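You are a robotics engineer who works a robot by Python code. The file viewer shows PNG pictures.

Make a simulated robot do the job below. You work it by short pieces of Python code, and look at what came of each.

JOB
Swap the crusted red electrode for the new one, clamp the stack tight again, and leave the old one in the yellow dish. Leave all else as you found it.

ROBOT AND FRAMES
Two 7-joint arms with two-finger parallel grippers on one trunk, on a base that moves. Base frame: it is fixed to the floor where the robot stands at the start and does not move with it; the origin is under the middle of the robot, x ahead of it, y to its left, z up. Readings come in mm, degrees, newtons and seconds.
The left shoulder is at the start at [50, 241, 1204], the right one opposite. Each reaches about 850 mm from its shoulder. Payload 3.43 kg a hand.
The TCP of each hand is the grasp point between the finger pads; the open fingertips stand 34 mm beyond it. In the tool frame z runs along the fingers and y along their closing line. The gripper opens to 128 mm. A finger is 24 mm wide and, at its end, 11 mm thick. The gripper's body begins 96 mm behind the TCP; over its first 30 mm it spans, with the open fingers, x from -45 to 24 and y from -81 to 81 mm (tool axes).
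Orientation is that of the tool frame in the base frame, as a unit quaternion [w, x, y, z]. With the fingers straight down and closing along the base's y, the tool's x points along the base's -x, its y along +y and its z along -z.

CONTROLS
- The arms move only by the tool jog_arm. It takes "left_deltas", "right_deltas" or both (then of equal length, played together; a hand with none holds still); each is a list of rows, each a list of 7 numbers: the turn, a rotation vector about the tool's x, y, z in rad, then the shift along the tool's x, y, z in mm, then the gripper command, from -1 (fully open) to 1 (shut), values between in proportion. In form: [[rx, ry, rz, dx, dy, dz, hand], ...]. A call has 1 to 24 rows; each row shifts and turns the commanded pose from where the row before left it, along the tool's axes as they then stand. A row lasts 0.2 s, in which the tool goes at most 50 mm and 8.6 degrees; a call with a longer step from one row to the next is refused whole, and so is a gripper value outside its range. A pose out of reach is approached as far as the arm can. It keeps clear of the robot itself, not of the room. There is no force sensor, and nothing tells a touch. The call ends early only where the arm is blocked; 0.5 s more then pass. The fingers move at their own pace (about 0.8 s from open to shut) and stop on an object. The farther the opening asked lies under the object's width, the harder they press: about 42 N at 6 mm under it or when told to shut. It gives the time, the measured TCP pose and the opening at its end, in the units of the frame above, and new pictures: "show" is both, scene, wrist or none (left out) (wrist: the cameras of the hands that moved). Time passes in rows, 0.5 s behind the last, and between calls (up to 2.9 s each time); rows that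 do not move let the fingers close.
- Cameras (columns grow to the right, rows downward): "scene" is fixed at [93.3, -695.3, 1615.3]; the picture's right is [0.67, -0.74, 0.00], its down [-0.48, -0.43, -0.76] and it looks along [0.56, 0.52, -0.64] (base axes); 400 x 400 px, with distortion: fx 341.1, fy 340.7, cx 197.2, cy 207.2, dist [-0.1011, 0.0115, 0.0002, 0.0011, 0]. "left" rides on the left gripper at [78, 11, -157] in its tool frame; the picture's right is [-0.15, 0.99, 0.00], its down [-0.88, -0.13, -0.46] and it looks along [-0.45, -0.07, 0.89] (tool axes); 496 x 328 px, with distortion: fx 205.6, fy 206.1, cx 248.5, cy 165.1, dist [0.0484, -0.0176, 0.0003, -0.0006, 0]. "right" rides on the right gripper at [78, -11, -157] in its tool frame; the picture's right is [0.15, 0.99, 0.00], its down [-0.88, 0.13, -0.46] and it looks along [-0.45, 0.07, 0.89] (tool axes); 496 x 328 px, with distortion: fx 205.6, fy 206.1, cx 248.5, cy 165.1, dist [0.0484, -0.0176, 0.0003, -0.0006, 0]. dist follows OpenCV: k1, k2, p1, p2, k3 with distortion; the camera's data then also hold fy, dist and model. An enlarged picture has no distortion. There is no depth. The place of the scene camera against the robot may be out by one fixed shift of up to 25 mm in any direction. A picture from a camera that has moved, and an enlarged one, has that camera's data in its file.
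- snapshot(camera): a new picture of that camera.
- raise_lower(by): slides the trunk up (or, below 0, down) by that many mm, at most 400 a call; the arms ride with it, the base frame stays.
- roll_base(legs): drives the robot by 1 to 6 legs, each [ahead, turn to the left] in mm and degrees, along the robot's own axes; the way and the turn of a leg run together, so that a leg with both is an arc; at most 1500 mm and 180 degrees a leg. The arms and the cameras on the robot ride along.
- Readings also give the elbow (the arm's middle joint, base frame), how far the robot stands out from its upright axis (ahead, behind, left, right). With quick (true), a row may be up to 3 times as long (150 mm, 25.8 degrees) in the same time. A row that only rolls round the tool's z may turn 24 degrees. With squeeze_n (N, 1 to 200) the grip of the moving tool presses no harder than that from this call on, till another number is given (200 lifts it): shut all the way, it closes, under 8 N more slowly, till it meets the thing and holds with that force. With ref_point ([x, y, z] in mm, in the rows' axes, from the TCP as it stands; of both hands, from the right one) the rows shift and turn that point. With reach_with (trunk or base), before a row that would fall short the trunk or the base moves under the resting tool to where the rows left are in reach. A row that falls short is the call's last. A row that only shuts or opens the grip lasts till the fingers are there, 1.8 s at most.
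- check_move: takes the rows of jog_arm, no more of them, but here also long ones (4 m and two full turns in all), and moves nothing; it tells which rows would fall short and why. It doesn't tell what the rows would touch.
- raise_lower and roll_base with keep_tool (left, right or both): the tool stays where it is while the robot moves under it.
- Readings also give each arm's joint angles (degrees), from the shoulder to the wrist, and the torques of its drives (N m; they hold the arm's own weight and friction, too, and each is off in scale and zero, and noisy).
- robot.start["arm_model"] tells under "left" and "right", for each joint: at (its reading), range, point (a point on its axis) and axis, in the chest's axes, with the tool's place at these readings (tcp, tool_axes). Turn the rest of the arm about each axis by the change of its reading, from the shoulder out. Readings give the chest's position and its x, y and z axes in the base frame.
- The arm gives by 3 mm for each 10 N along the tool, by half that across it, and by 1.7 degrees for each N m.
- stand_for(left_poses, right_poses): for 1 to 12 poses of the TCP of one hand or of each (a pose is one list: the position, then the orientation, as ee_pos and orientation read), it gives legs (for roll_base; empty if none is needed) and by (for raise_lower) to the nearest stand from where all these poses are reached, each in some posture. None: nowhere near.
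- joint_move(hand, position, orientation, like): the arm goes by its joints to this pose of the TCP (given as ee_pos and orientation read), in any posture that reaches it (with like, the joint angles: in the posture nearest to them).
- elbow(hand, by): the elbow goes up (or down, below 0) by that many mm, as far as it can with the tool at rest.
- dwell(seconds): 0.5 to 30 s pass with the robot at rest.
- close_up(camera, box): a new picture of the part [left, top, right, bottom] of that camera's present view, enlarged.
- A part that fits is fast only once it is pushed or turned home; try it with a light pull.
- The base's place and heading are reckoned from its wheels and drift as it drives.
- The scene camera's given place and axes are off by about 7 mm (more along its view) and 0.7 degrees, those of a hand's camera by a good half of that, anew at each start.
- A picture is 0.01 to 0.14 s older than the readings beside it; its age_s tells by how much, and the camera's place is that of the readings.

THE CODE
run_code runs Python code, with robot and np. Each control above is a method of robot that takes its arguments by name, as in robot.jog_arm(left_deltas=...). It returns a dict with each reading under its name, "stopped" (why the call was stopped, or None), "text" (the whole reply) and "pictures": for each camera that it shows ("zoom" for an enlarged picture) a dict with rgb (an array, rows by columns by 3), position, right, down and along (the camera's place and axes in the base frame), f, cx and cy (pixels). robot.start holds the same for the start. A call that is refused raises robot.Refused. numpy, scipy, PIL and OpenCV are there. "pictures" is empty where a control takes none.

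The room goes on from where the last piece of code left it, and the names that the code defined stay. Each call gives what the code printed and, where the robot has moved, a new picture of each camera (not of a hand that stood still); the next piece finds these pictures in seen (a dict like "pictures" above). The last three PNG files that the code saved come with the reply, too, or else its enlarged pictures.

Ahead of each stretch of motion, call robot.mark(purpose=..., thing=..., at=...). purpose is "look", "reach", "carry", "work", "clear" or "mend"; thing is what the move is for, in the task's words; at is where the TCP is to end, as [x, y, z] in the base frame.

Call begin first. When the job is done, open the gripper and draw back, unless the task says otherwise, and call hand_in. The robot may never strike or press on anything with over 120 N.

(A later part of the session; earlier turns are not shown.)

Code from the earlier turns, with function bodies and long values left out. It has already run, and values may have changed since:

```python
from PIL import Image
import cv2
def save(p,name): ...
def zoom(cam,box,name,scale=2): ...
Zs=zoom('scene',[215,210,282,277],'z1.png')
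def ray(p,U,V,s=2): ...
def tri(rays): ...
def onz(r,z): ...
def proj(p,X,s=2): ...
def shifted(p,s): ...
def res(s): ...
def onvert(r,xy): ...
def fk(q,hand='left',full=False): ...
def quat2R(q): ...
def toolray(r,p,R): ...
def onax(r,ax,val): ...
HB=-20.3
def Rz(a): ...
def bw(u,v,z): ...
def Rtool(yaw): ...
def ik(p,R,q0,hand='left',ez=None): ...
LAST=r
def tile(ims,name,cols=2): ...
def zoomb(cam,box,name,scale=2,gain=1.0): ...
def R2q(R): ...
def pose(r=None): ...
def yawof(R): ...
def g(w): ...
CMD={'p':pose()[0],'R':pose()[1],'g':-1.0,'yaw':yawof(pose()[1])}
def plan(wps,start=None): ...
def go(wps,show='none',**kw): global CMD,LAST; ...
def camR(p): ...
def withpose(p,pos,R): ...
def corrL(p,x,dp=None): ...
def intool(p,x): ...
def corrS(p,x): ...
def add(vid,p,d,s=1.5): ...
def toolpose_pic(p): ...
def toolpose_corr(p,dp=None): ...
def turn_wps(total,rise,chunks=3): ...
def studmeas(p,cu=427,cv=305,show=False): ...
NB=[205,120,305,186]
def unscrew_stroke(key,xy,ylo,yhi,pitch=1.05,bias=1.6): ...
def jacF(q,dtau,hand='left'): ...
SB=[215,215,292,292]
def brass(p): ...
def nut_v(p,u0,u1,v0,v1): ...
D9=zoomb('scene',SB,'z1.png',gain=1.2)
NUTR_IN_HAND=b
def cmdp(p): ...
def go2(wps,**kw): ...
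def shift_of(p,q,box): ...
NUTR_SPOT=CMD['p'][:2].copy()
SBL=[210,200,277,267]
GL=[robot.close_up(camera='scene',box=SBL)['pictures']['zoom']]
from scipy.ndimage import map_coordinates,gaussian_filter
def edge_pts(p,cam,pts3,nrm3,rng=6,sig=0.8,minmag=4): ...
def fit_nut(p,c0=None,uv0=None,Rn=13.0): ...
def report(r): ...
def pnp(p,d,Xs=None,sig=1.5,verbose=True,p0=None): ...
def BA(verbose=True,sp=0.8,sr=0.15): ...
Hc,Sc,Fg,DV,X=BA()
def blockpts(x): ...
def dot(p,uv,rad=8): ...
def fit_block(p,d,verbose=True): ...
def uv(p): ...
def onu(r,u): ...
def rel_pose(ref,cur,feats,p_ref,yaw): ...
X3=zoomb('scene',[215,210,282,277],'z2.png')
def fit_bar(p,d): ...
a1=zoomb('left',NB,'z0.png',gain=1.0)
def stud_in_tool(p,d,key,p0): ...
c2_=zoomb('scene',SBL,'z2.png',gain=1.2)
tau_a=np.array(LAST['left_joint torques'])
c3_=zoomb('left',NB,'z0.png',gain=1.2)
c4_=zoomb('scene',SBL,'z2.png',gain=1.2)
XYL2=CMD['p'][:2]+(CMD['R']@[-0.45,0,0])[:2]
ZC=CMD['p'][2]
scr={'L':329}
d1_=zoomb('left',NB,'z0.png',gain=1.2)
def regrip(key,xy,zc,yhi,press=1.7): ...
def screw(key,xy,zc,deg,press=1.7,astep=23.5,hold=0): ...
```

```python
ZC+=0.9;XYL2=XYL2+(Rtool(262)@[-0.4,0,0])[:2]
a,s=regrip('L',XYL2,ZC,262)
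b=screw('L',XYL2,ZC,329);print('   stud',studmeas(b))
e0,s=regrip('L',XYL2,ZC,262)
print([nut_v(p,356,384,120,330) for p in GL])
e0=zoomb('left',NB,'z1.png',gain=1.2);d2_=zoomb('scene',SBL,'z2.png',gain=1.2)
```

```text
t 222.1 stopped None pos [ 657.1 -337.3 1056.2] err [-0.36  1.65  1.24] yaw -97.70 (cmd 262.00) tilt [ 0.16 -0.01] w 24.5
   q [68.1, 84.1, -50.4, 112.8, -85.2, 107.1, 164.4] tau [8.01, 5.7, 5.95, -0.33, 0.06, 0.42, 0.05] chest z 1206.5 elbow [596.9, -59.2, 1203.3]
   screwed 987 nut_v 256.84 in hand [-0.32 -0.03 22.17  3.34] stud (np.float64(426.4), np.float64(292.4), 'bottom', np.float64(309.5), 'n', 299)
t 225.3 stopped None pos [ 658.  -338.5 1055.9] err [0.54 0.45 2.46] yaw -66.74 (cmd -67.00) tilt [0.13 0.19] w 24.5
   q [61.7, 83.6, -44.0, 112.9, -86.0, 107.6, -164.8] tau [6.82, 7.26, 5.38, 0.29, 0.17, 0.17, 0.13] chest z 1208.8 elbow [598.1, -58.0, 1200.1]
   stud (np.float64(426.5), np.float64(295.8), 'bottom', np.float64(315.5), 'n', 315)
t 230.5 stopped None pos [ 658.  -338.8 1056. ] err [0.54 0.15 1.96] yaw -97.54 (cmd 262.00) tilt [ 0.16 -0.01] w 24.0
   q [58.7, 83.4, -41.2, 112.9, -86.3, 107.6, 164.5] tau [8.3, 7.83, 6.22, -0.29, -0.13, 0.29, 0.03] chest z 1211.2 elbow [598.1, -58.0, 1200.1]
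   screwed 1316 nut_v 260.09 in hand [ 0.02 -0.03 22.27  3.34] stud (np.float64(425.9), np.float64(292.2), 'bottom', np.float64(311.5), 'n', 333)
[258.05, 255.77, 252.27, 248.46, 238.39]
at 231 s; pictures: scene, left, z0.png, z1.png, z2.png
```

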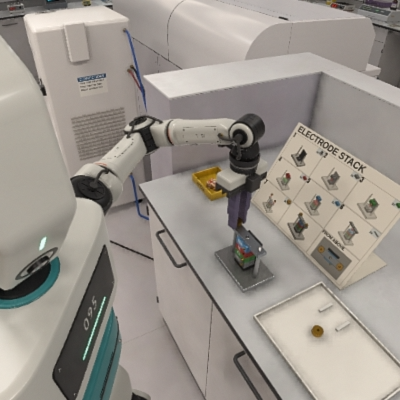

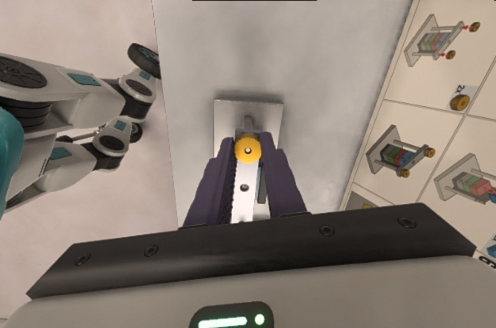

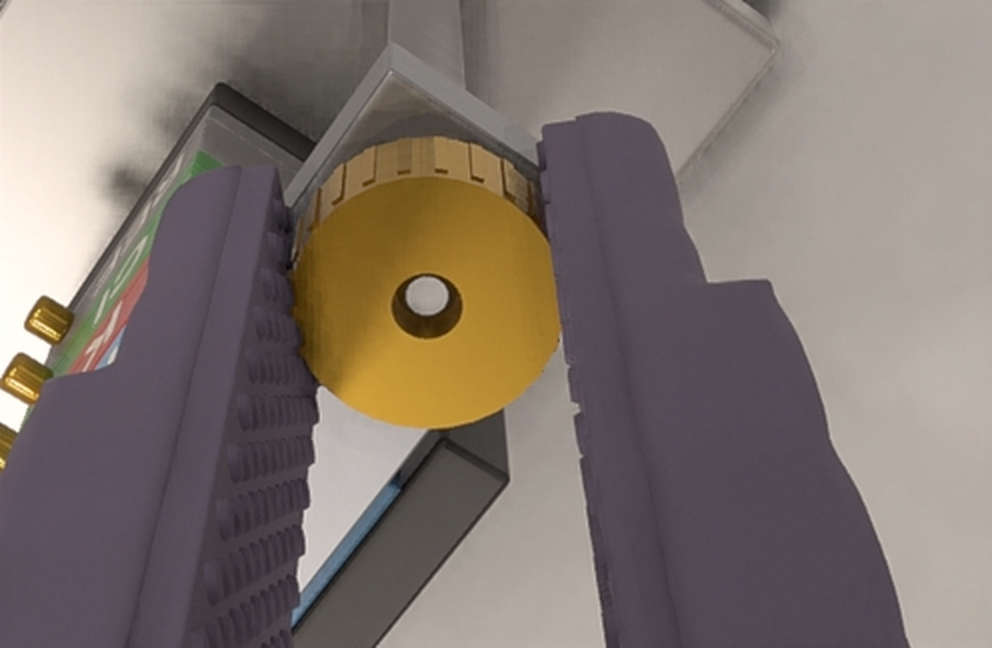

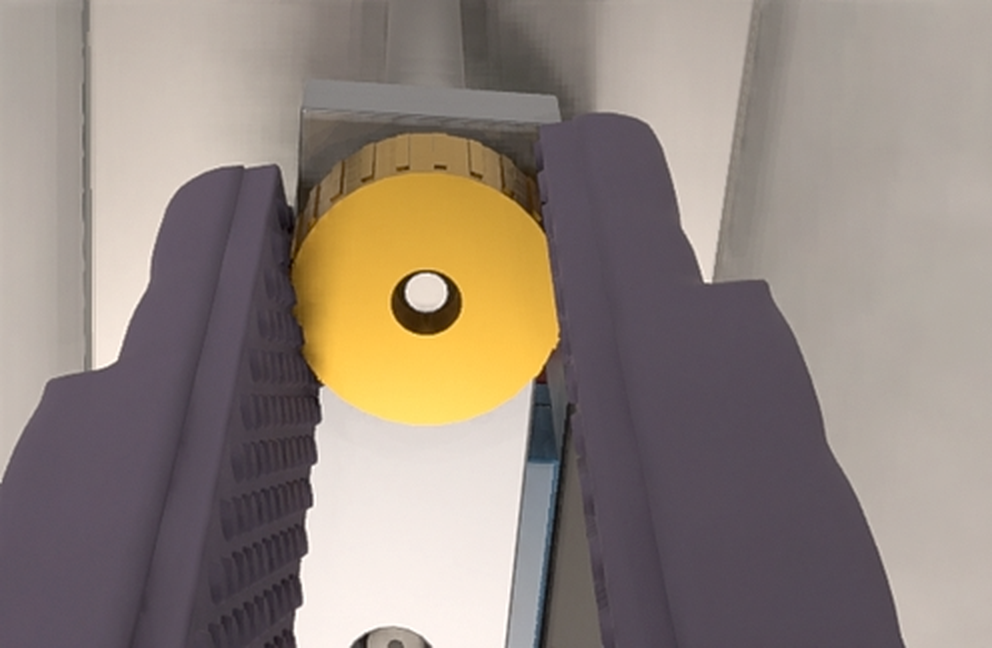

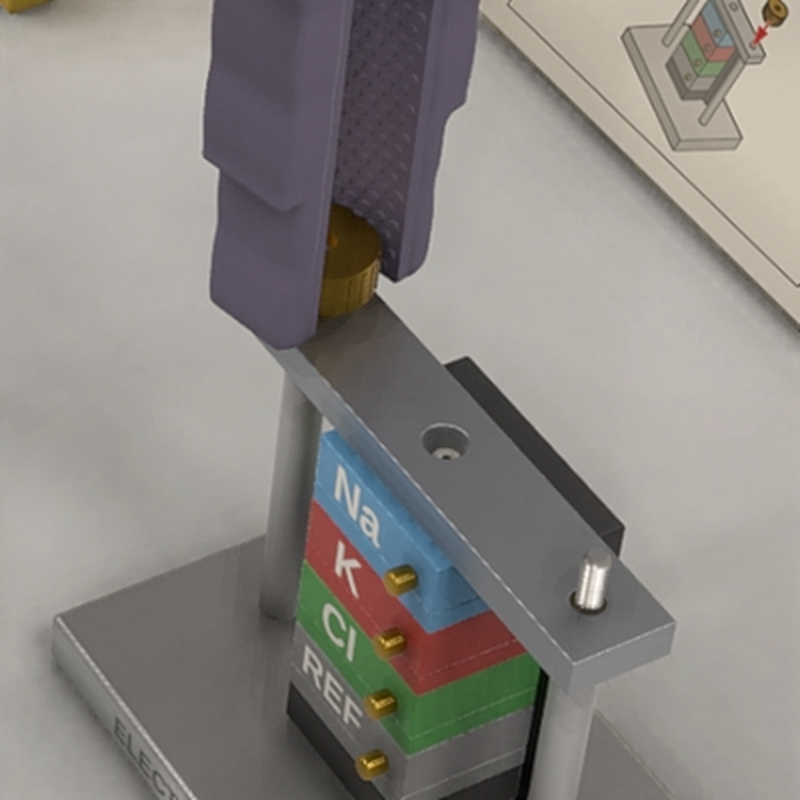

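```python
def knurl_phase(p):
    cam=intool(p,Hc);c=fit_nut(p,uv0=(427,304),Rn=12.92)[0]
    th=np.radians(np.arange(-30,30,0.25));img=np.asarray(p['rgb']).astype(float).sum(2);prof=0
    for dz in (1.2,1.6,2.0,2.4,3,4):
        P=np.c_[c[0]+13.1*np.cos(th),c[1]+13.1*np.sin(th),c[2]+dz+0*th];q=proj(cam,P,s=1)
        prof=prof+map_coordinates(img,[q[:,1],q[:,0]],order=1)
    prof=prof/gaussian_filter(prof,40,mode='nearest')-1
    z=(prof*np.exp(-1j*24*th)).sum();return round(np.degrees(np.angle(z))/24,2),round(abs(z),1),c[:3]
def tight_steps(key,xy,zc,steps,ref,sref,sbox,tbox):
    ph0=knurl_phase(ref)[0];log=[]
    for dg in steps:
        b=screw(key,xy,zc,dg,astep=10,hold=0)
        s=robot.close_up(camera='scene',box=sbox)['pictures']['zoom']
        ph=knurl_phase(b);t7=LAST['left_joint torques'][6];lag=(yawof(pose()[1])-CMD['yaw']+180)%360-180
        slip=(ph[0]-ph0+7.5)%15-7.5
        print('>> screwed',scr[key],'tau7',t7,'lag %.2f'%lag,'slip %.2f'%slip,ph,'stud',studmeas(b),'bar end',shift_of(sref,s,tbox)[0])
        if abs(t7-0.07)>0.22 or abs(slip)>2 or LAST['stopped']: break
    return b,s
b,s=tight_steps('L',XYL2,ZC,[40,20,20,20,20,20,20,20,20,20],e0,d2_,SBL,(555,600,690,705))
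d3_=zoomb('scene',SBL,'z2.png',gain=1.2)
```

```text
t 231.7 stopped None pos [ 658.  -338.7 1055.9] err [0.54 0.25 2.57] yaw -137.69 (cmd 222.00) tilt [ 0.04 -0.11] w 24.0
   q [57.8, 83.4, -40.2, 112.9, -86.3, 107.7, 124.3] tau [7.87, 7.84, 6.4, -0.08, -0.01, 0.27, 0.02] chest z 1211.2 elbow [598.6, -58.1, 1197.6]
>> screwed 1356 tau7 0.02 lag 0.31 slip -0.71 (np.float64(7.26), np.float64(14.8), array([-0.04, -0.05, 22.4 ])) stud (np.float64(425.8), np.float64(292.5), 'bottom', np.float64(311.5), 'n', 313) bar end [ 0.01 -0.02]
t 232.4 stopped None pos [ 658.  -338.7 1055.8] err [0.54 0.25 2.52] yaw -157.85 (cmd 202.00) tilt [ 0.02 -0.11] w 24.0
   q [57.4, 83.3, -39.7, 112.9, -86.3, 107.7, 104.0] tau [7.5, 8.13, 6.23, 0.05, 0.02, 0.21, 0.04] chest z 1211.2 elbow [598.6, -58.1, 1197.6]
>> screwed 1376 tau7 0.04 lag 0.15 slip -0.28 (np.float64(-7.31), np.float64(17.4), array([-0.07, -0.06, 22.47])) stud (np.float64(423.7), np.float64(286.4), 'bottom', np.float64(309.5), 'n', 114) bar end [ 0.02 -0.03]
t 233.1 stopped None pos [ 658.  -338.6 1055.8] err [0.54 0.35 2.58] yaw -177.94 (cmd 182.00) tilt [ 0.   -0.11] w 24.0
   q [57.0, 83.3, -39.3, 112.8, -86.3, 107.8, 84.1] tau [7.35, 7.81, 6.01, -0.09, 0.06, 0.21, 0.02] chest z 1211.2 elbow [597.1, -59.8, 1197.1]
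>> screwed 1396 tau7 0.02 lag 0.06 slip -0.03 (np.float64(-7.06), np.float64(17.3), array([-0.09, -0.06, 22.5 ])) stud (np.float64(426.0), np.float64(292.7), 'bottom', np.float64(311.5), 'n', 308) bar end [-0.03 -1.62]
t 233.9 stopped None pos [ 658.  -338.6 1055.7] err [0.54 0.35 2.53] yaw 161.94 (cmd 162.00) tilt [-0.02 -0.11] w 24.0
   q [56.5, 83.2, -38.8, 112.7, -86.4, 107.9, 63.9] tau [6.91, 8.03, 5.48, 0.63, 0.03, 0.19, 0.03] chest z 1211.3 elbow [597.2, -58.8, 1197.6]
>> screwed 1416 tau7 0.03 lag -0.06 slip -0.95 (np.float64(7.02), np.float64(12.8), array([ 0.11, -0.04, 22.02])) stud (np.float64(425.9), np.float64(293.3), 'bottom', np.float64(313.5), 'n', 351) bar end [-0.18 -1.2 ]
t 234.6 stopped None pos [ 658.  -338.5 1055.7] err [0.54 0.45 2.59] yaw 142.08 (cmd 142.00) tilt [ 0. -0.] w 24.0
   q [56.2, 83.1, -38.4, 112.7, -86.4, 108.0, 44.1] tau [7.38, 8.13, 5.94, 0.21, 0.09, 0.14, -0.11] chest z 1211.2 elbow [597.2, -58.8, 1197.6]
>> screwed 1436 tau7 -0.11 lag 0.08 slip -2.47 (np.float64(5.5), np.float64(8.0), array([ 0.34,  0.01, 21.4 ])) stud (np.float64(420.4), np.float64(315.3), 'bottom', np.float64(351.5), 'n', 631) bar end [-0.49 -0.47]
at 235 s; pictures: scene, left, z0.png, z2.png
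```

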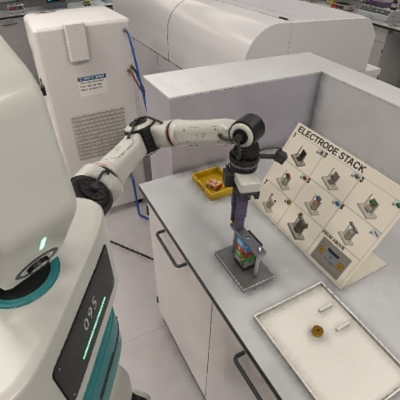

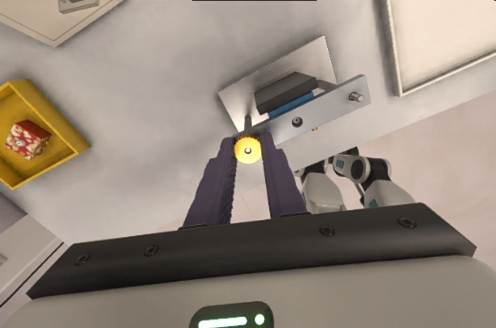

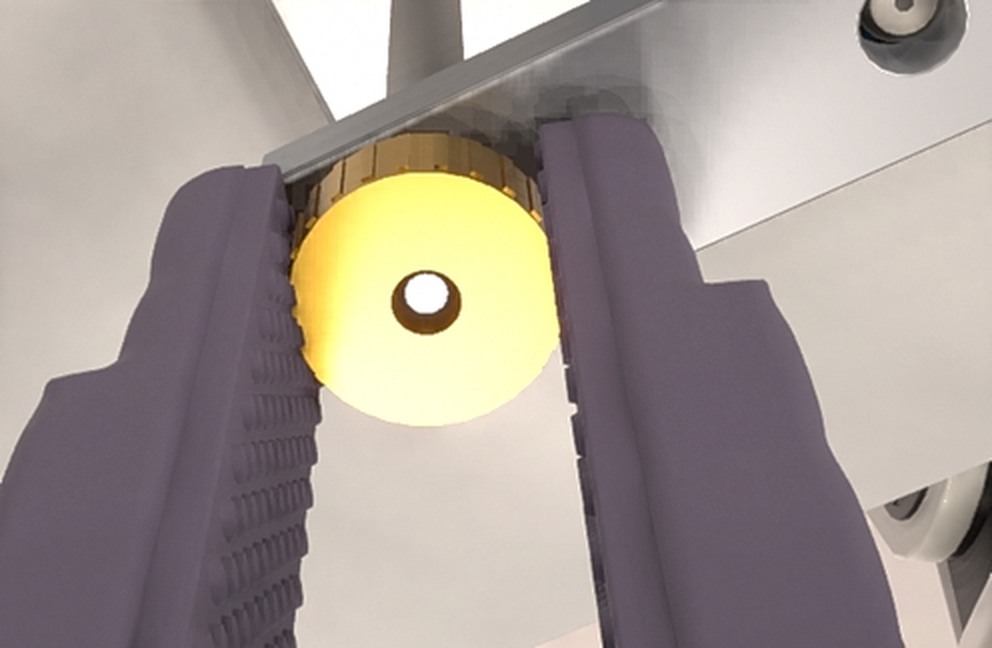

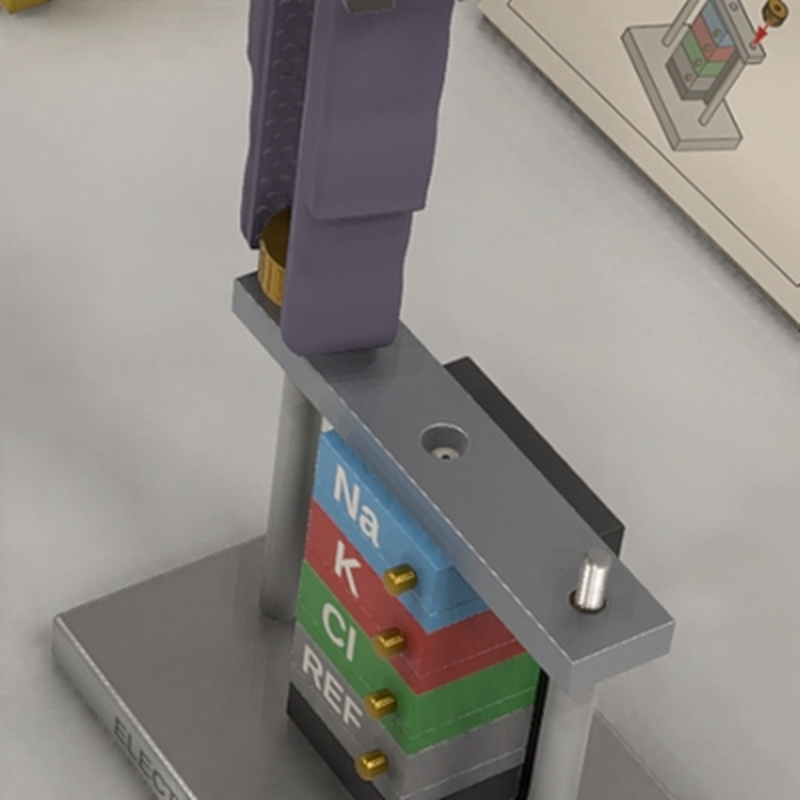

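```python
def band(p): 
    im=Image.fromarray(np.asarray(p['rgb']).astype(np.uint8)).crop((140,55,290,115)).resize((900,360),Image.LANCZOS)
    return Image.fromarray(np.clip(255*(np.asarray(im)/255.)**(1/1.5),0,255).astype(np.uint8))
bands=[band(e0),band(b)]
for k in range(2):
    b=screw('L',XYL2,ZC,8,astep=4,hold=1)
    s=robot.close_up(camera='scene',box=SBL)['pictures']['zoom']
    t7=LAST['left_joint torques'][6];lag=(yawof(pose()[1])-CMD['yaw']+180)%360-180
    print('>> screwed',scr['L'],'tau7',t7,'lag %.2f'%lag,knurl_phase(b),'bar end',shift_of(d2_,s,(555,600,690,705))[0],'plate',shift_of(d2_,s,(40,590,130,700))[0])
    bands.append(band(b))
    if t7<-0.4: break
tile(bands,'z1.png',cols=1)
```

```text
t 235.2 stopped None pos [ 658.1 -338.5 1055.7] err [0.64 0.45 2.61] yaw 134.72 (cmd 134.00) tilt [-0.04 -0.11] w 24.0
   q [56.0, 83.1, -38.2, 112.7, -86.4, 108.0, 36.6] tau [7.68, 7.93, 6.3, 0.28, -0.02, 0.28, -0.2] chest z 1211.2 elbow [597.2, -58.8, 1197.6]
>> screwed 1444 tau7 -0.2 lag 0.72 (np.float64(6.3), np.float64(8.8), array([ 0.19, -0.02, 21.78])) bar end [-0.51 -0.27] plate [-0.01 -0.06]
t 236.1 stopped None pos [ 658.1 -338.5 1055.6] err [0.64 0.45 2.53] yaw 126.51 (cmd 126.00) tilt [ 0. -0.] w 24.0
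   q [55.8, 83.1, -38.0, 112.7, -86.5, 108.1, 28.5] tau [7.89, 8.45, 6.22, 0.26, 0.07, 0.15, -0.38] chest z 1211.2 elbow [599.4, -61.5, 1196.9]
>> screwed 1452 tau7 -0.38 lag 0.51 (np.float64(5.03), np.float64(7.0), array([ 0.37,  0.02, 21.33])) bar end [-0.61 -0.07] plate [-0.01 -0.06]
at 236 s; pictures: scene, left, z0.png, z1.png
```

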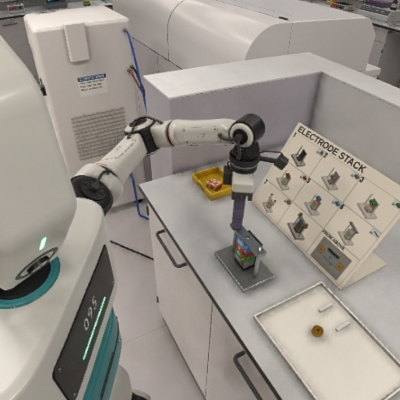

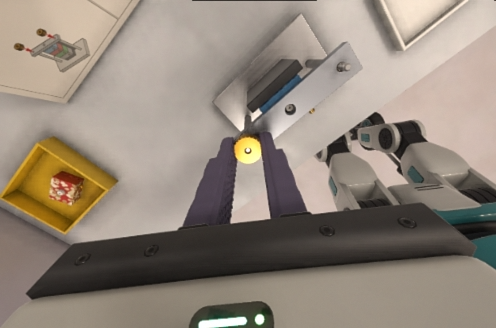

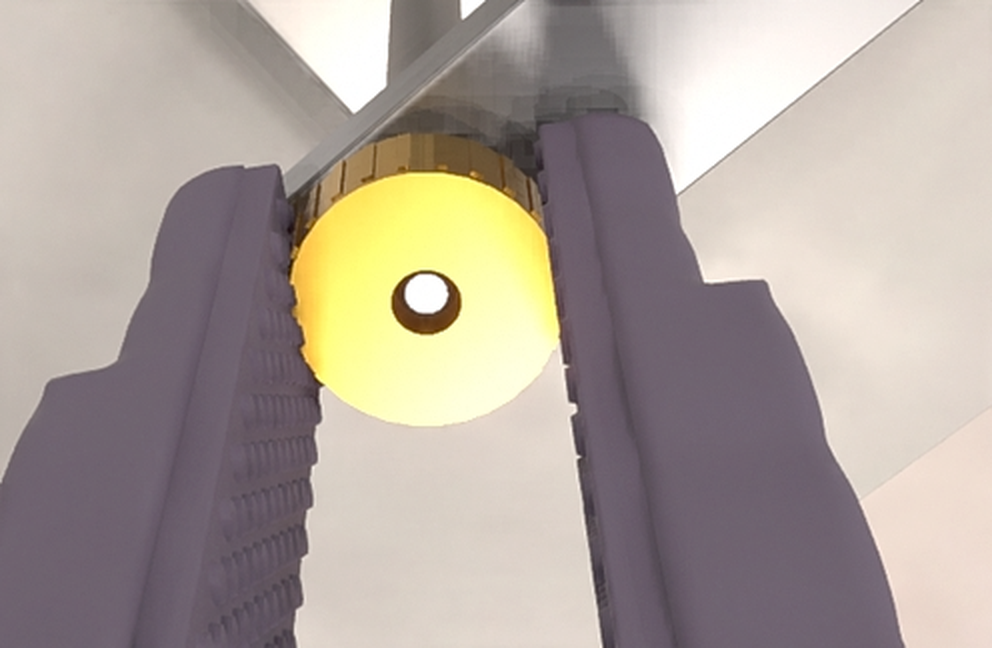

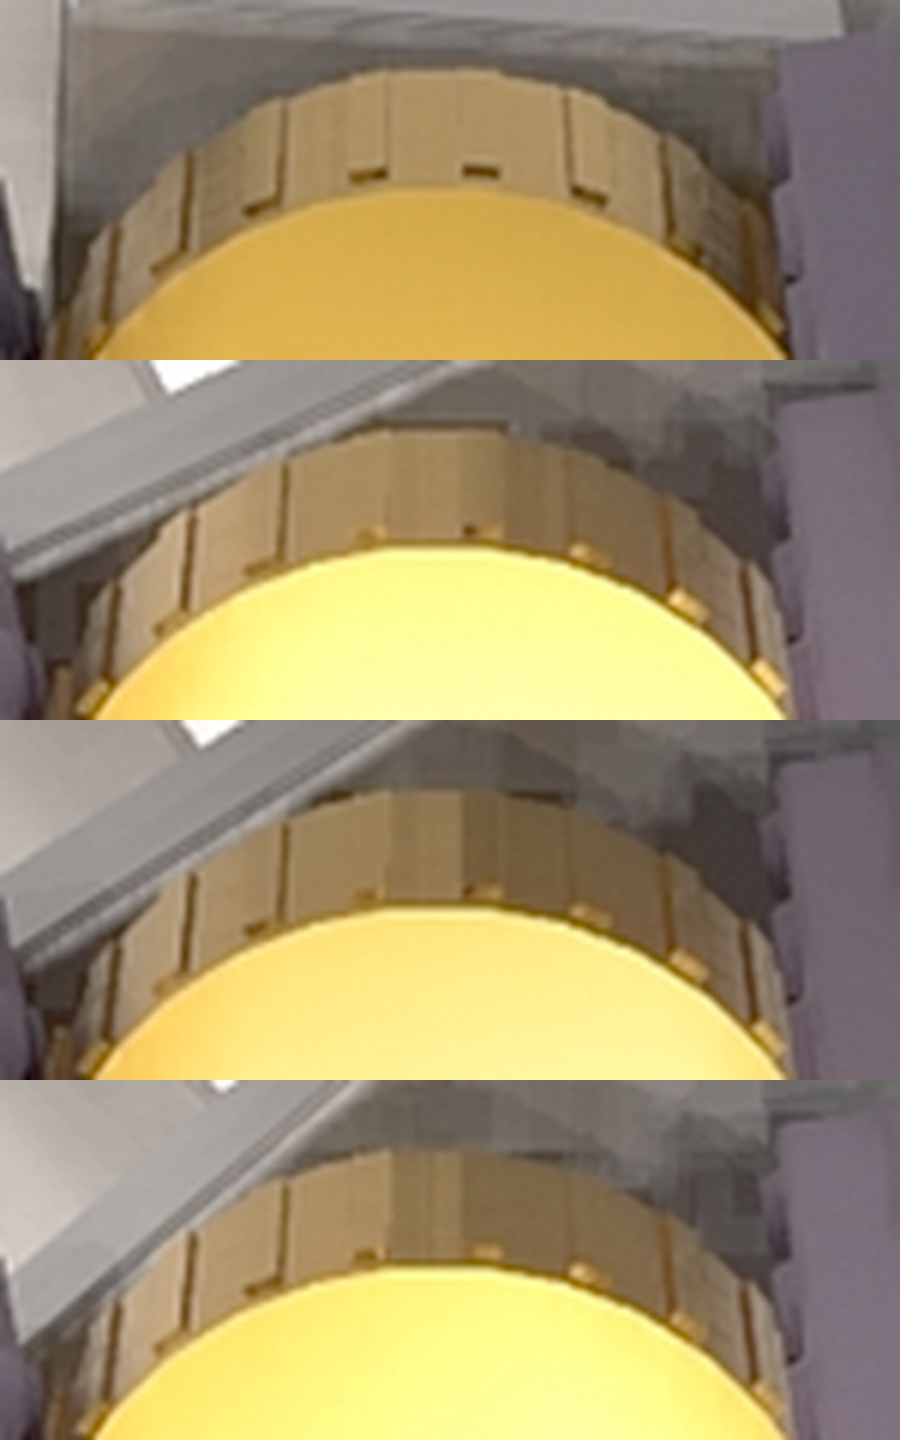

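```python
b=screw('L',XYL2,ZC,7,astep=3.5,hold=1)
s=zoomb('scene',SBL,'z2.png',gain=1.2)
t7=LAST['left_joint torques'][6];lag=(yawof(pose()[1])-CMD['yaw']+180)%360-180
print('>> screwed',scr['L'],'tau7',t7,'lag %.2f'%lag,'bar end',shift_of(d2_,s,(555,600,690,705))[0],'plate',shift_of(d2_,s,(40,590,130,700))[0])
tile([bands[-1],band(b)],'z1.png',cols=1)
```

```text
t 236.8 stopped None pos [ 658.1 -338.5 1055.6] err [0.64 0.45 2.55] yaw 119.90 (cmd 119.00) tilt [-0.16 -0.04] w 24.0
   q [55.7, 83.0, -37.9, 112.7, -86.5, 108.1, 21.9] tau [7.53, 8.03, 6.05, -0.04, 0.05, 0.24, -0.42] chest z 1211.2 elbow [599.4, -61.5, 1196.9]
>> screwed 1459 tau7 -0.42 lag 0.90 bar end [-0.64  0.03] plate [-0.   -0.07]
at 237 s; pictures: scene, left, z0.png, z2.png, z1.png
```

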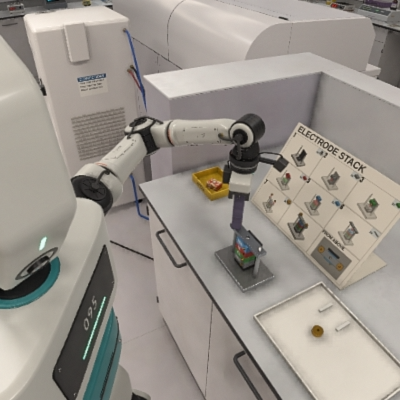

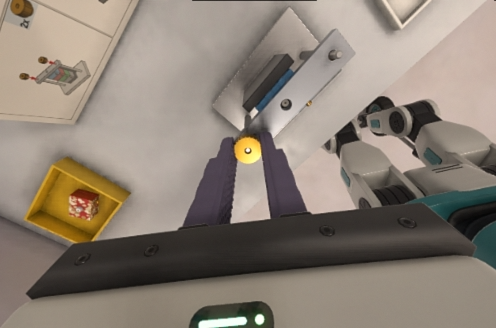

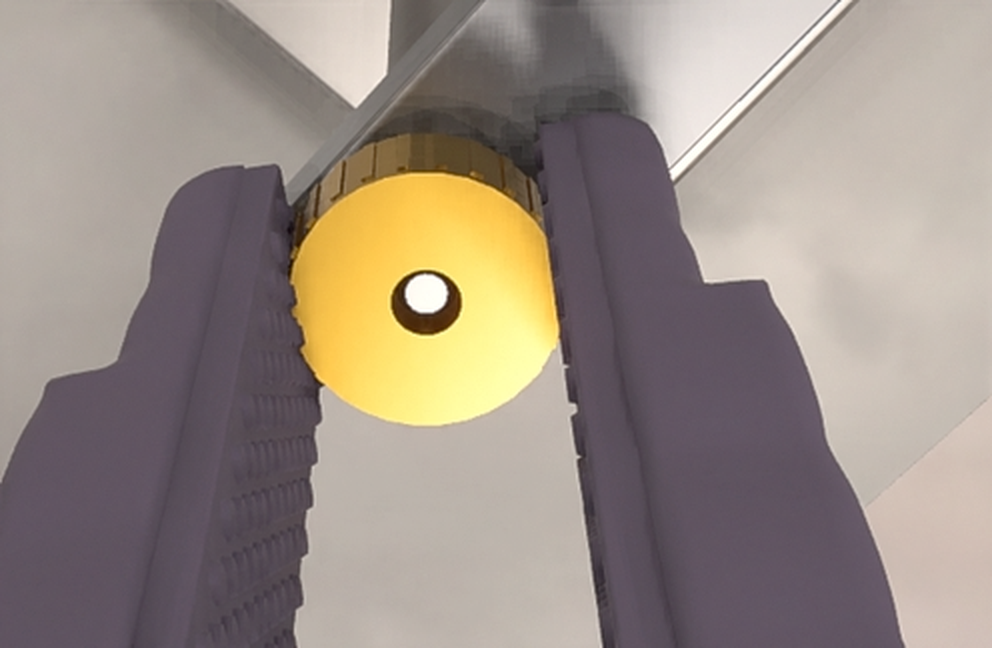

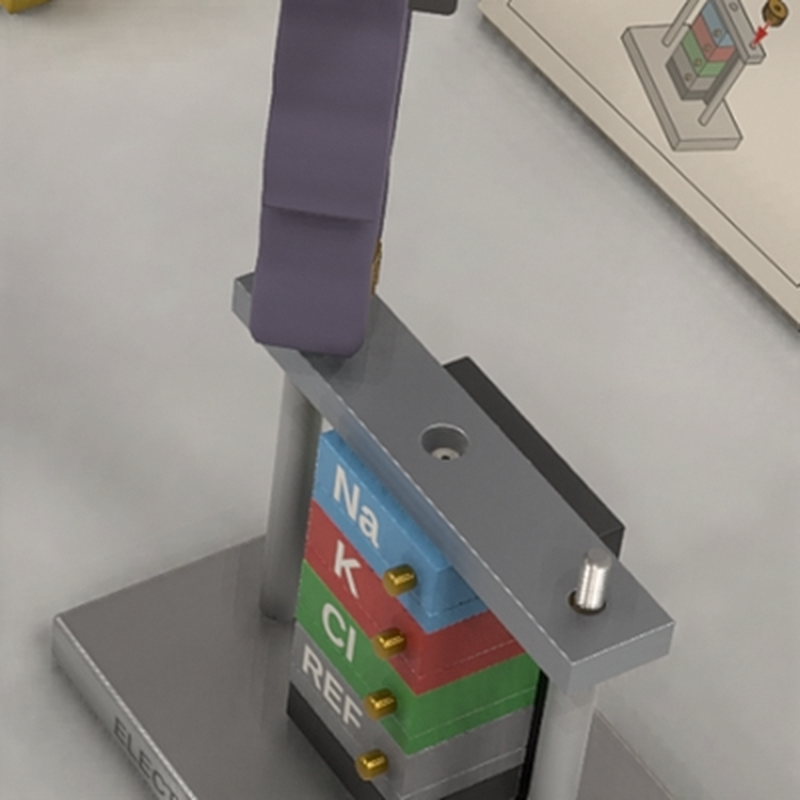

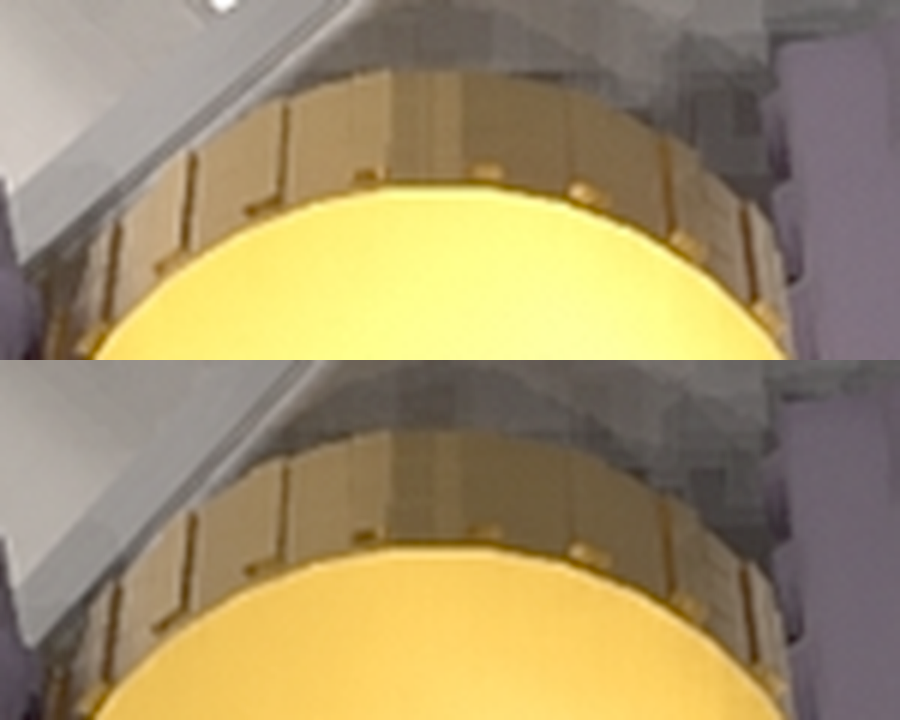

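```python
robot.mark(purpose='clear',thing='left clamp nut',at=[658,-339,1085])
s_=CMD['p']+[0,0,0.6]
r=go([dict(p=s_,g=g(38),n=1,hold=2),dict(p=s_+[0,0,34],n=2)])
OFF=np.array([0.0,0.0,1.4])
robot.mark(purpose='reach',thing='right clamp nut in the tray',at=[588,-640,942])
cN=corrL(a1,Hc)
NRT=np.r_[NUTR_SPOT,0]+[0,0.4,0]
r=go([dict(p=cmdp(bw(18,-70,1090)),yaw=131,n=3),dict(p=cmdp(bw(34,-190,1062)),yaw=143,n=3),dict(p=cmdp(bw(42,-250,1000)),yaw=155,n=3),dict(p=cmdp(NRT+[0,0,975]),yaw=160,n=1),dict(p=cmdp(NRT+[0,0,958]),n=1)])
f1=zoomb('left',NB,'z0.png',gain=1.0);f2=zoomb('scene',[215,210,282,277],'z2.png')
for nm,bx in [('nutL',(195,76,332,205)),('nutL top',(195,76,332,135)),('nutL hole',(240,105,290,140)),('wall',(385,228,440,262)),('plate',(0,470,90,520)),('barRend',(500,515,625,580))]: print(nm,shift_of(Zs,f2,bx))
```

```text
t 238.7 stopped None pos [ 658.3 -337.4 1088.7] err [0.84 1.55 1.05] yaw 119.49 (cmd 119.00) tilt [-0.21 -0.14] w 37.9
   q [60.5, 80.1, -35.2, 110.9, -85.2, 115.6, 22.4] tau [8.66, 7.2, 5.76, -0.11, 0.01, 0.27, 0.16] chest z 1211.2 elbow [608.2, -70.7, 1195.5]
t 241.5 stopped None pos [ 588.7 -639.7  957.9] err [ 0.98 -0.27  1.3 ] yaw 160.08 (cmd 160.00) tilt [0.06 0.34] w 37.9
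   q [84.5, 30.4, -82.9, 73.3, -95.9, 93.0, 76.1] tau [16.97, 1.01, 6.12, 1.08, 0.03, 0.1, 0.04] chest z 1206.4 elbow [599.1, -339.2, 1183.9]
nutL (array([-2.66,  0.42]), 0.9786074757575989)
nutL top (array([-2.43,  0.17]), 0.9952192306518555)
nutL hole (array([-2.52,  0.12]), 0.9849837422370911)
wall (array([-2.41,  0.16]), 0.994560956954956)
plate (array([0.  , 2.09]), 0.9396426677703857)
barRend (array([-3.92, -0.36]), 0.9529708623886108)
at 242 s; pictures: scene, left, z0.png, z2.png
```

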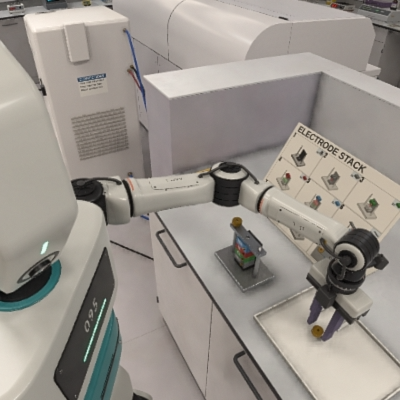

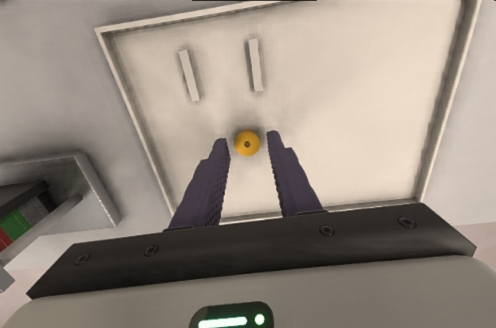

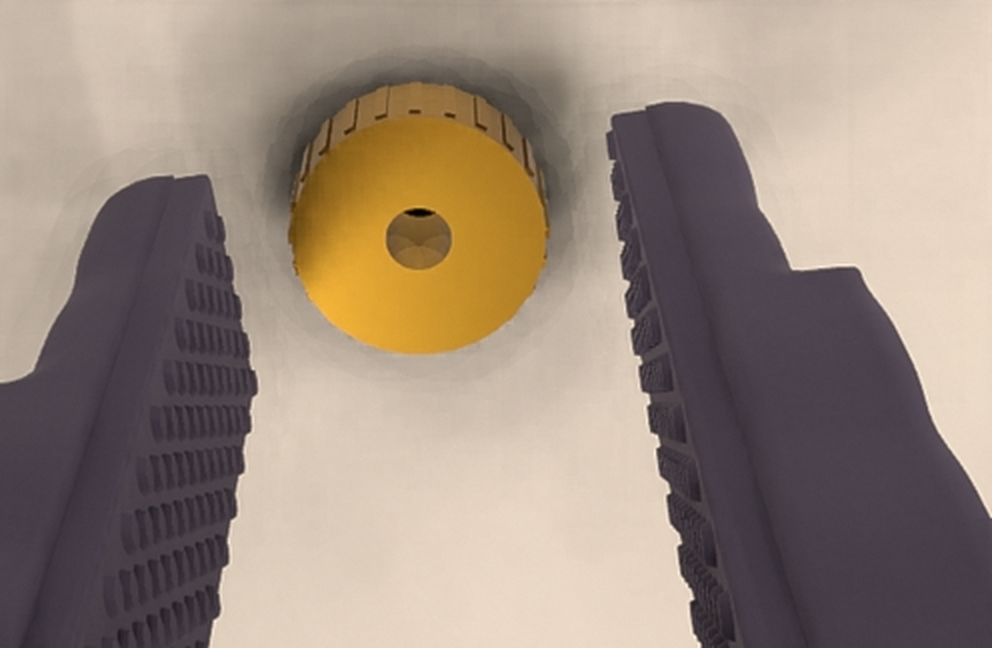

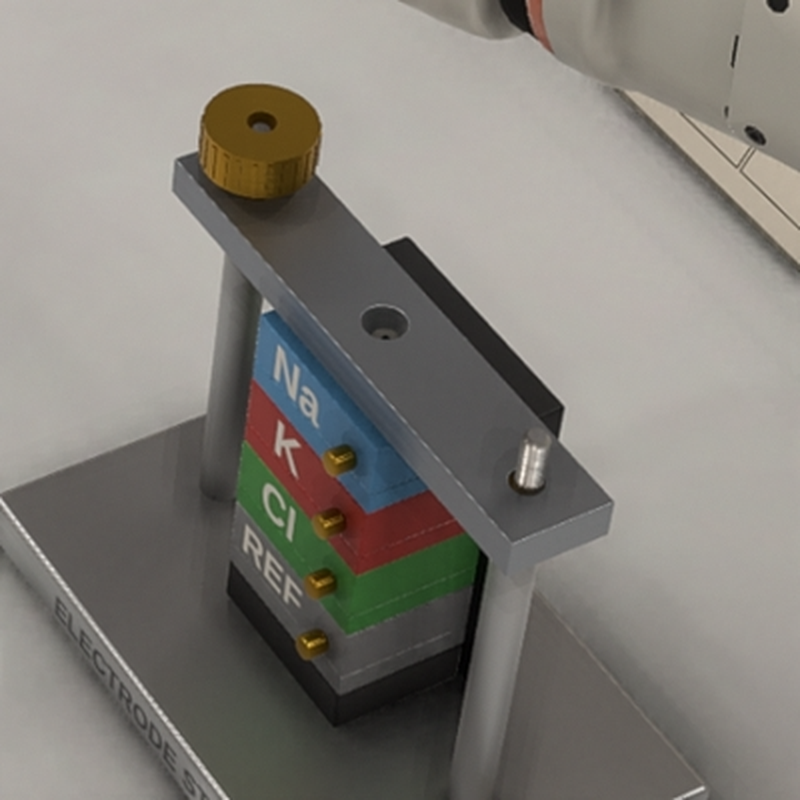

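```python
print('since open stack',[shift_of(X3,f2,bx)[0] for bx in [(385,228,440,262),(245,520,310,610),(660,740,730,798)]])
n1=fit_nut(f1,c0=onax(ray(intool(f1,Hc),419,238),2,39),Rn=12.92)[0];print(n1)
dz=n1[2]-22.8;assert 13<dz<19
r=go([dict(p=CMD['p']+CMD['R']@[n1[0]-0.2,n1[1]+0.1,dz],n=2,g=g(34)),dict(g=1.0,n=1,hold=1)])
f3=robot.close_up(camera='left',box=NB)['pictures']['zoom'];nin=fit_nut(f3,uv0=(427,302),Rn=12.92)[0];print(nin)
assert abs(nin[0])<1.5 and abs(nin[2]-22.7)<1.5
robot.mark(purpose='carry',thing='right clamp nut onto its stud',at=[621,-436,1059])
SRW=np.r_[X['stR'][:2],0]-Rtool(248)@[nin[0],nin[1],0]+[-0.3,0.3,0]
r=go([dict(p=CMD['p']+[0,0,18],n=1),dict(p=cmdp(bw(40,-235,1025)),yaw=184,n=3),dict(p=cmdp(bw(25,-140,1086)),yaw=217,n=4),dict(p=cmdp(SRW+[0,0,1085]),yaw=241,n=3),dict(p=cmdp(SRW+[0,0,1074]),yaw=248,n=2)])
g1_=zoomb('left',NB,'z0.png',gain=1.2);g2_=zoomb('scene',SB,'z2.png',gain=1.2);g3_=zoomb('left',[170,20,350,170],'z1.png',gain=1.0)
```

```text
since open stack [array([-0.72,  0.01]), array([-0.83,  0.94]), array([-1.06,  0.05])]
[-0.01 -0.88 38.87  3.37]
t 243.0 stopped None pos [ 589.  -637.9  942.1] err [1.21 0.73 1.57] yaw 160.08 (cmd 160.00) tilt [-0.09  0.13] w 23.7
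   q [82.9, 30.7, -83.3, 73.5, -96.7, 91.2, 76.0] tau [17.77, 0.48, 6.3, 0.76, 0.07, 0.2, 0.07] chest z 1206.4 elbow [598.6, -338.2, 1176.3]
[-0.35 -0.08 22.89  3.38]
t 246.0 stopped None pos [ 621.1 -433.1 1073.6] err [-0.04  2.6   1.  ] yaw -111.92 (cmd 248.00) tilt [ 0.03 -0.25] w 23.7
   q [94.2, 67.2, -76.4, 107.6, -83.0, 105.9, 163.1] tau [10.89, 0.27, 6.33, 0.07, 0.01, 0.14, 0.07] chest z 1208.8 elbow [625.9, -145.4, 1222.7]
at 246 s; pictures: scene, left, z0.png, z2.png, z1.png
```

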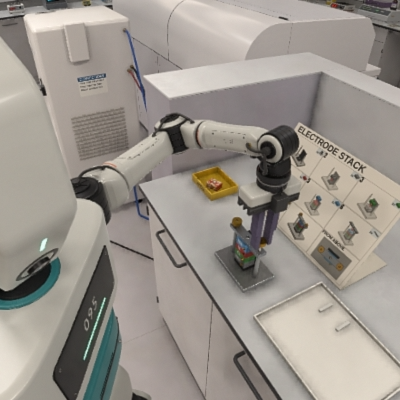

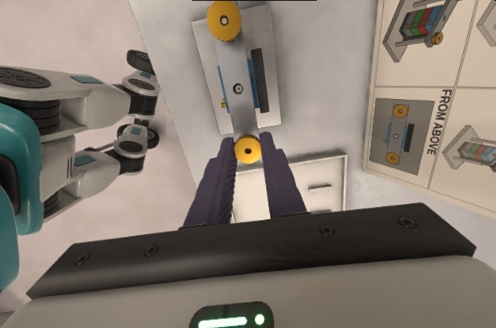

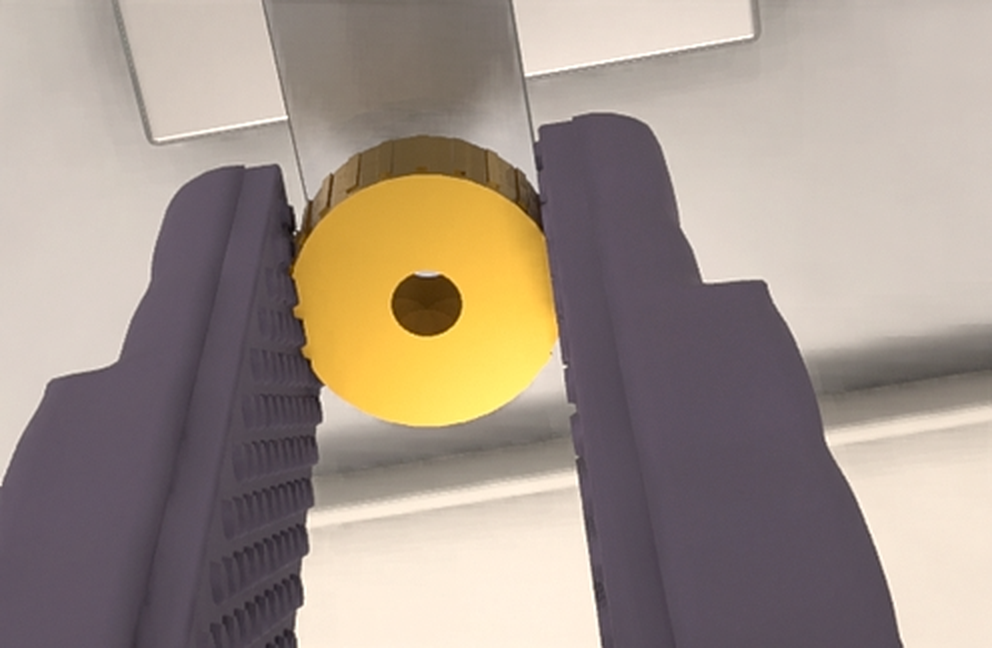

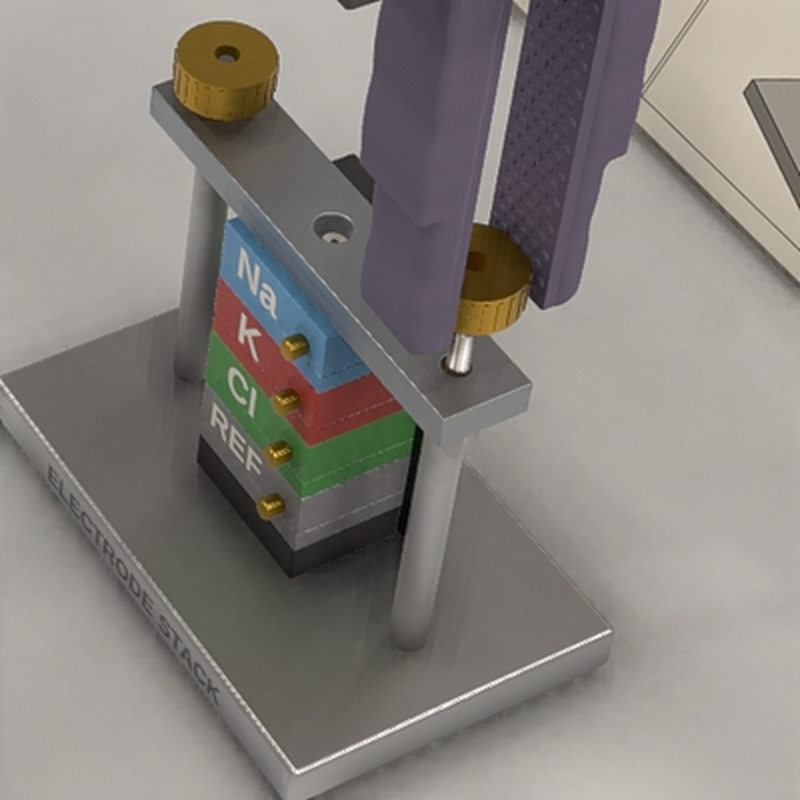

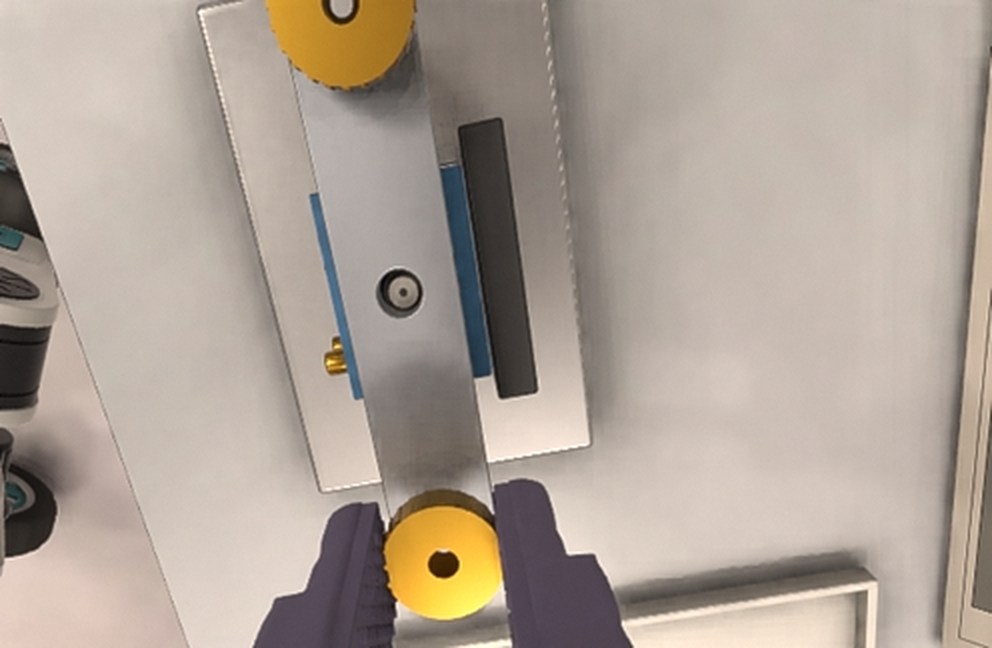

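```python
s2=stud_in_tool(g3_,dict(plFL=(197,7),plFR=(320,492),plBR=(592,446),wallBL=(501,118),wallFL=(458,125),wallFR=(499,399),wallBR=(538,393),nutL=(341,6)),'stR',CMD['p']+OFF)
print('ref, nut on stud:',fit_nut(NUTR_IN_HAND,uv0=(427,306),Rn=12.92)[0])
s0=stud_in_tool(NUTR_IN_HAND,dict(plFR=(144,163),plBR=(773,60)),'stR',np.r_[X['stR'][:2],1062.3])
s1=stud_in_tool(g1_,dict(plFR=(151,144),plBR=(760,38)),'stR',CMD['p']+OFF)
print('now',fit_nut(g1_,uv0=(427,304),Rn=12.92)[0])
def shift_big(p,q,box,rad=45):
    u0,v0,u1,v1=[int(x/2) for x in box]
    A=np.asarray(p['rgb']).astype(np.float32);Bq=np.asarray(q['rgb']).astype(np.float32)
    m=cv2.matchTemplate(Bq,A[v0:v1,u0:u1],cv2.TM_CCOEFF_NORMED)
    yy,xx=np.mgrid[:m.shape[0],:m.shape[1]];m2=np.where((abs(yy-v0)<rad)&(abs(xx-u0)<rad),m,-1);y,x=np.unravel_index(m2.argmax(),m.shape)
    sub=lambda a,b,c:0.5*(a-c)/(a-2*b+c)
    return np.array([2*(x+sub(*m[y,x-1:x+2])-u0),2*(y+sub(*m[y-1:y+2,x])-v0)]),m[y,x]
print('nut in scene vs on-stud',shift_big(D9,g2_,(470,255,535,345)),'finger',shift_big(D9,g2_,(520,180,630,350)),'post',shift_of(D9,g2_,(385,600,440,665)))
cs=corrS(g2_,Sc);P=X['stR']+[0,0,12]
print('per mm u,v,z',[proj(cs,P+d)-proj(cs,P) for d in (Rz(HB)[:,0],Rz(HB)[:,1],np.array([0,0,1.]))])
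```

```text
pnp pos [ 622.51 -434.9  1072.93] minus cmd [1.37 0.8  0.33] rot [-0.3   0.18  0.19] sd [0.3  0.3  0.71 0.15 0.15 0.15] 
  res [ 0.4  3.5  0.  -0.4 -1.4 -0.6  0.2 -0.2  1.   1.6  1.1  0.7 -0.8 -0.4 -0.7 -3.4]
    stR in tool [-1.5  -0.62 43.69] tilt [-0.18 -0.3 ]
ref, nut on stud: [-0.8  -0.06 23.15  3.34]
pnp pos [ 621.11 -435.71 1060.15] minus cmd [ -0.03  -0.01 -12.45] rot [0.02 0.03 0.44] sd [0.58 0.6  0.96 0.2  0.2  0.19] 
  res [ 0.3  0.5 -0.3 -0.5]
    stR in tool [-0.5   0.35 30.9 ] tilt [-0.03  0.02]
pnp pos [ 621.58 -435.72 1071.06] minus cmd [ 0.43 -0.02 -1.54] rot [ 0.   -0.01  0.01] sd [0.61 0.63 1.03 0.2  0.19 0.19] 
  res [ 0.3 -0.1 -0.3  0. ]
    stR in tool [-0.66 -0.1  41.81] tilt [0.01 0.  ]
now [-0.3  -0.04 22.59  3.32]
nut in scene vs on-stud (array([  6.14, -36.3 ]), np.float32(0.9403964)) finger (array([  7.61, -35.14]), np.float32(0.98979723)) post (array([-0.82, -0.86]), 0.9847350120544434)
per mm u,v,z [array([ 3.51, -1.41]), array([-2.54, -2.76]), array([ 0.57, -3.02])]
at 246 s; pictures: none, as the robot has not moved
```

```python
tau_a=np.array(LAST['left_joint torques'])
c=CMD['R']@[-0.8,-0.55,0]
r=go([dict(p=CMD['p']+c+[0,0,-2.5],n=1),dict(p=CMD['p']+c+[0,0,-9],n=3)])
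F=jacF(LAST['left_joint angles'],np.array(LAST['left_joint torques'])-tau_a);print('force',F)
h2=zoomb('scene',SB,'z2.png',gain=1.2);nv0=nut_v(g2_,484,516,200,410);nv=nut_v(h2,484,516,200,410);print(nv0,nv)
if F[2]>-4 and nv-nv0>23:
    togo=(328.0-nv)/2.97;print('to the thread',togo)
    r=go([dict(p=CMD['p']+[0,0,-togo-1.5],n=3)])
    print('force',jacF(LAST['left_joint angles'],np.array(LAST['left_joint torques'])-tau_a))
    h2=zoomb('scene',SB,'z2.png',gain=1.2);print(nut_v(h2,484,516,200,410))
h1=zoomb('left',NB,'z0.png',gain=1.2);print(fit_nut(h1,uv0=(427,304),Rn=12.92)[0])
```

```text
t 247.1 stopped None pos [ 621.8 -434.9 1064.3] err [1.47 1.33 0.7 ] yaw -112.02 (cmd 248.00) tilt [ 0.03 -0.25] w 23.7
   q [93.1, 67.5, -76.8, 108.2, -83.7, 104.6, 163.2] tau [10.87, 0.65, 6.13, 0.12, 0.02, 0.14, 0.08] chest z 1208.8 elbow [630.5, -141.4, 1221.0]
force [-0.47  0.59 -0.06]
279.85 312.25
to the thread 5.303030303030303
t 247.9 stopped None pos [ 621.1 -435.9 1060.3] err [0.77 0.33 3.5 ] yaw -112.02 (cmd 248.00) tilt [-0.03 -0.16] w 23.7
   q [92.6, 67.6, -77.0, 108.4, -84.1, 104.1, 163.1] tau [9.77, -0.43, 5.87, 0.05, 0.03, -0.05, 0.1] chest z 1208.8 elbow [631.6, -142.9, 1219.0]
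force [ 1.21 -1.27 -3.06]
327.9
[-0.47 -0.05 23.01  3.33]
at 248 s; pictures: scene, left, z2.png, z0.png
```

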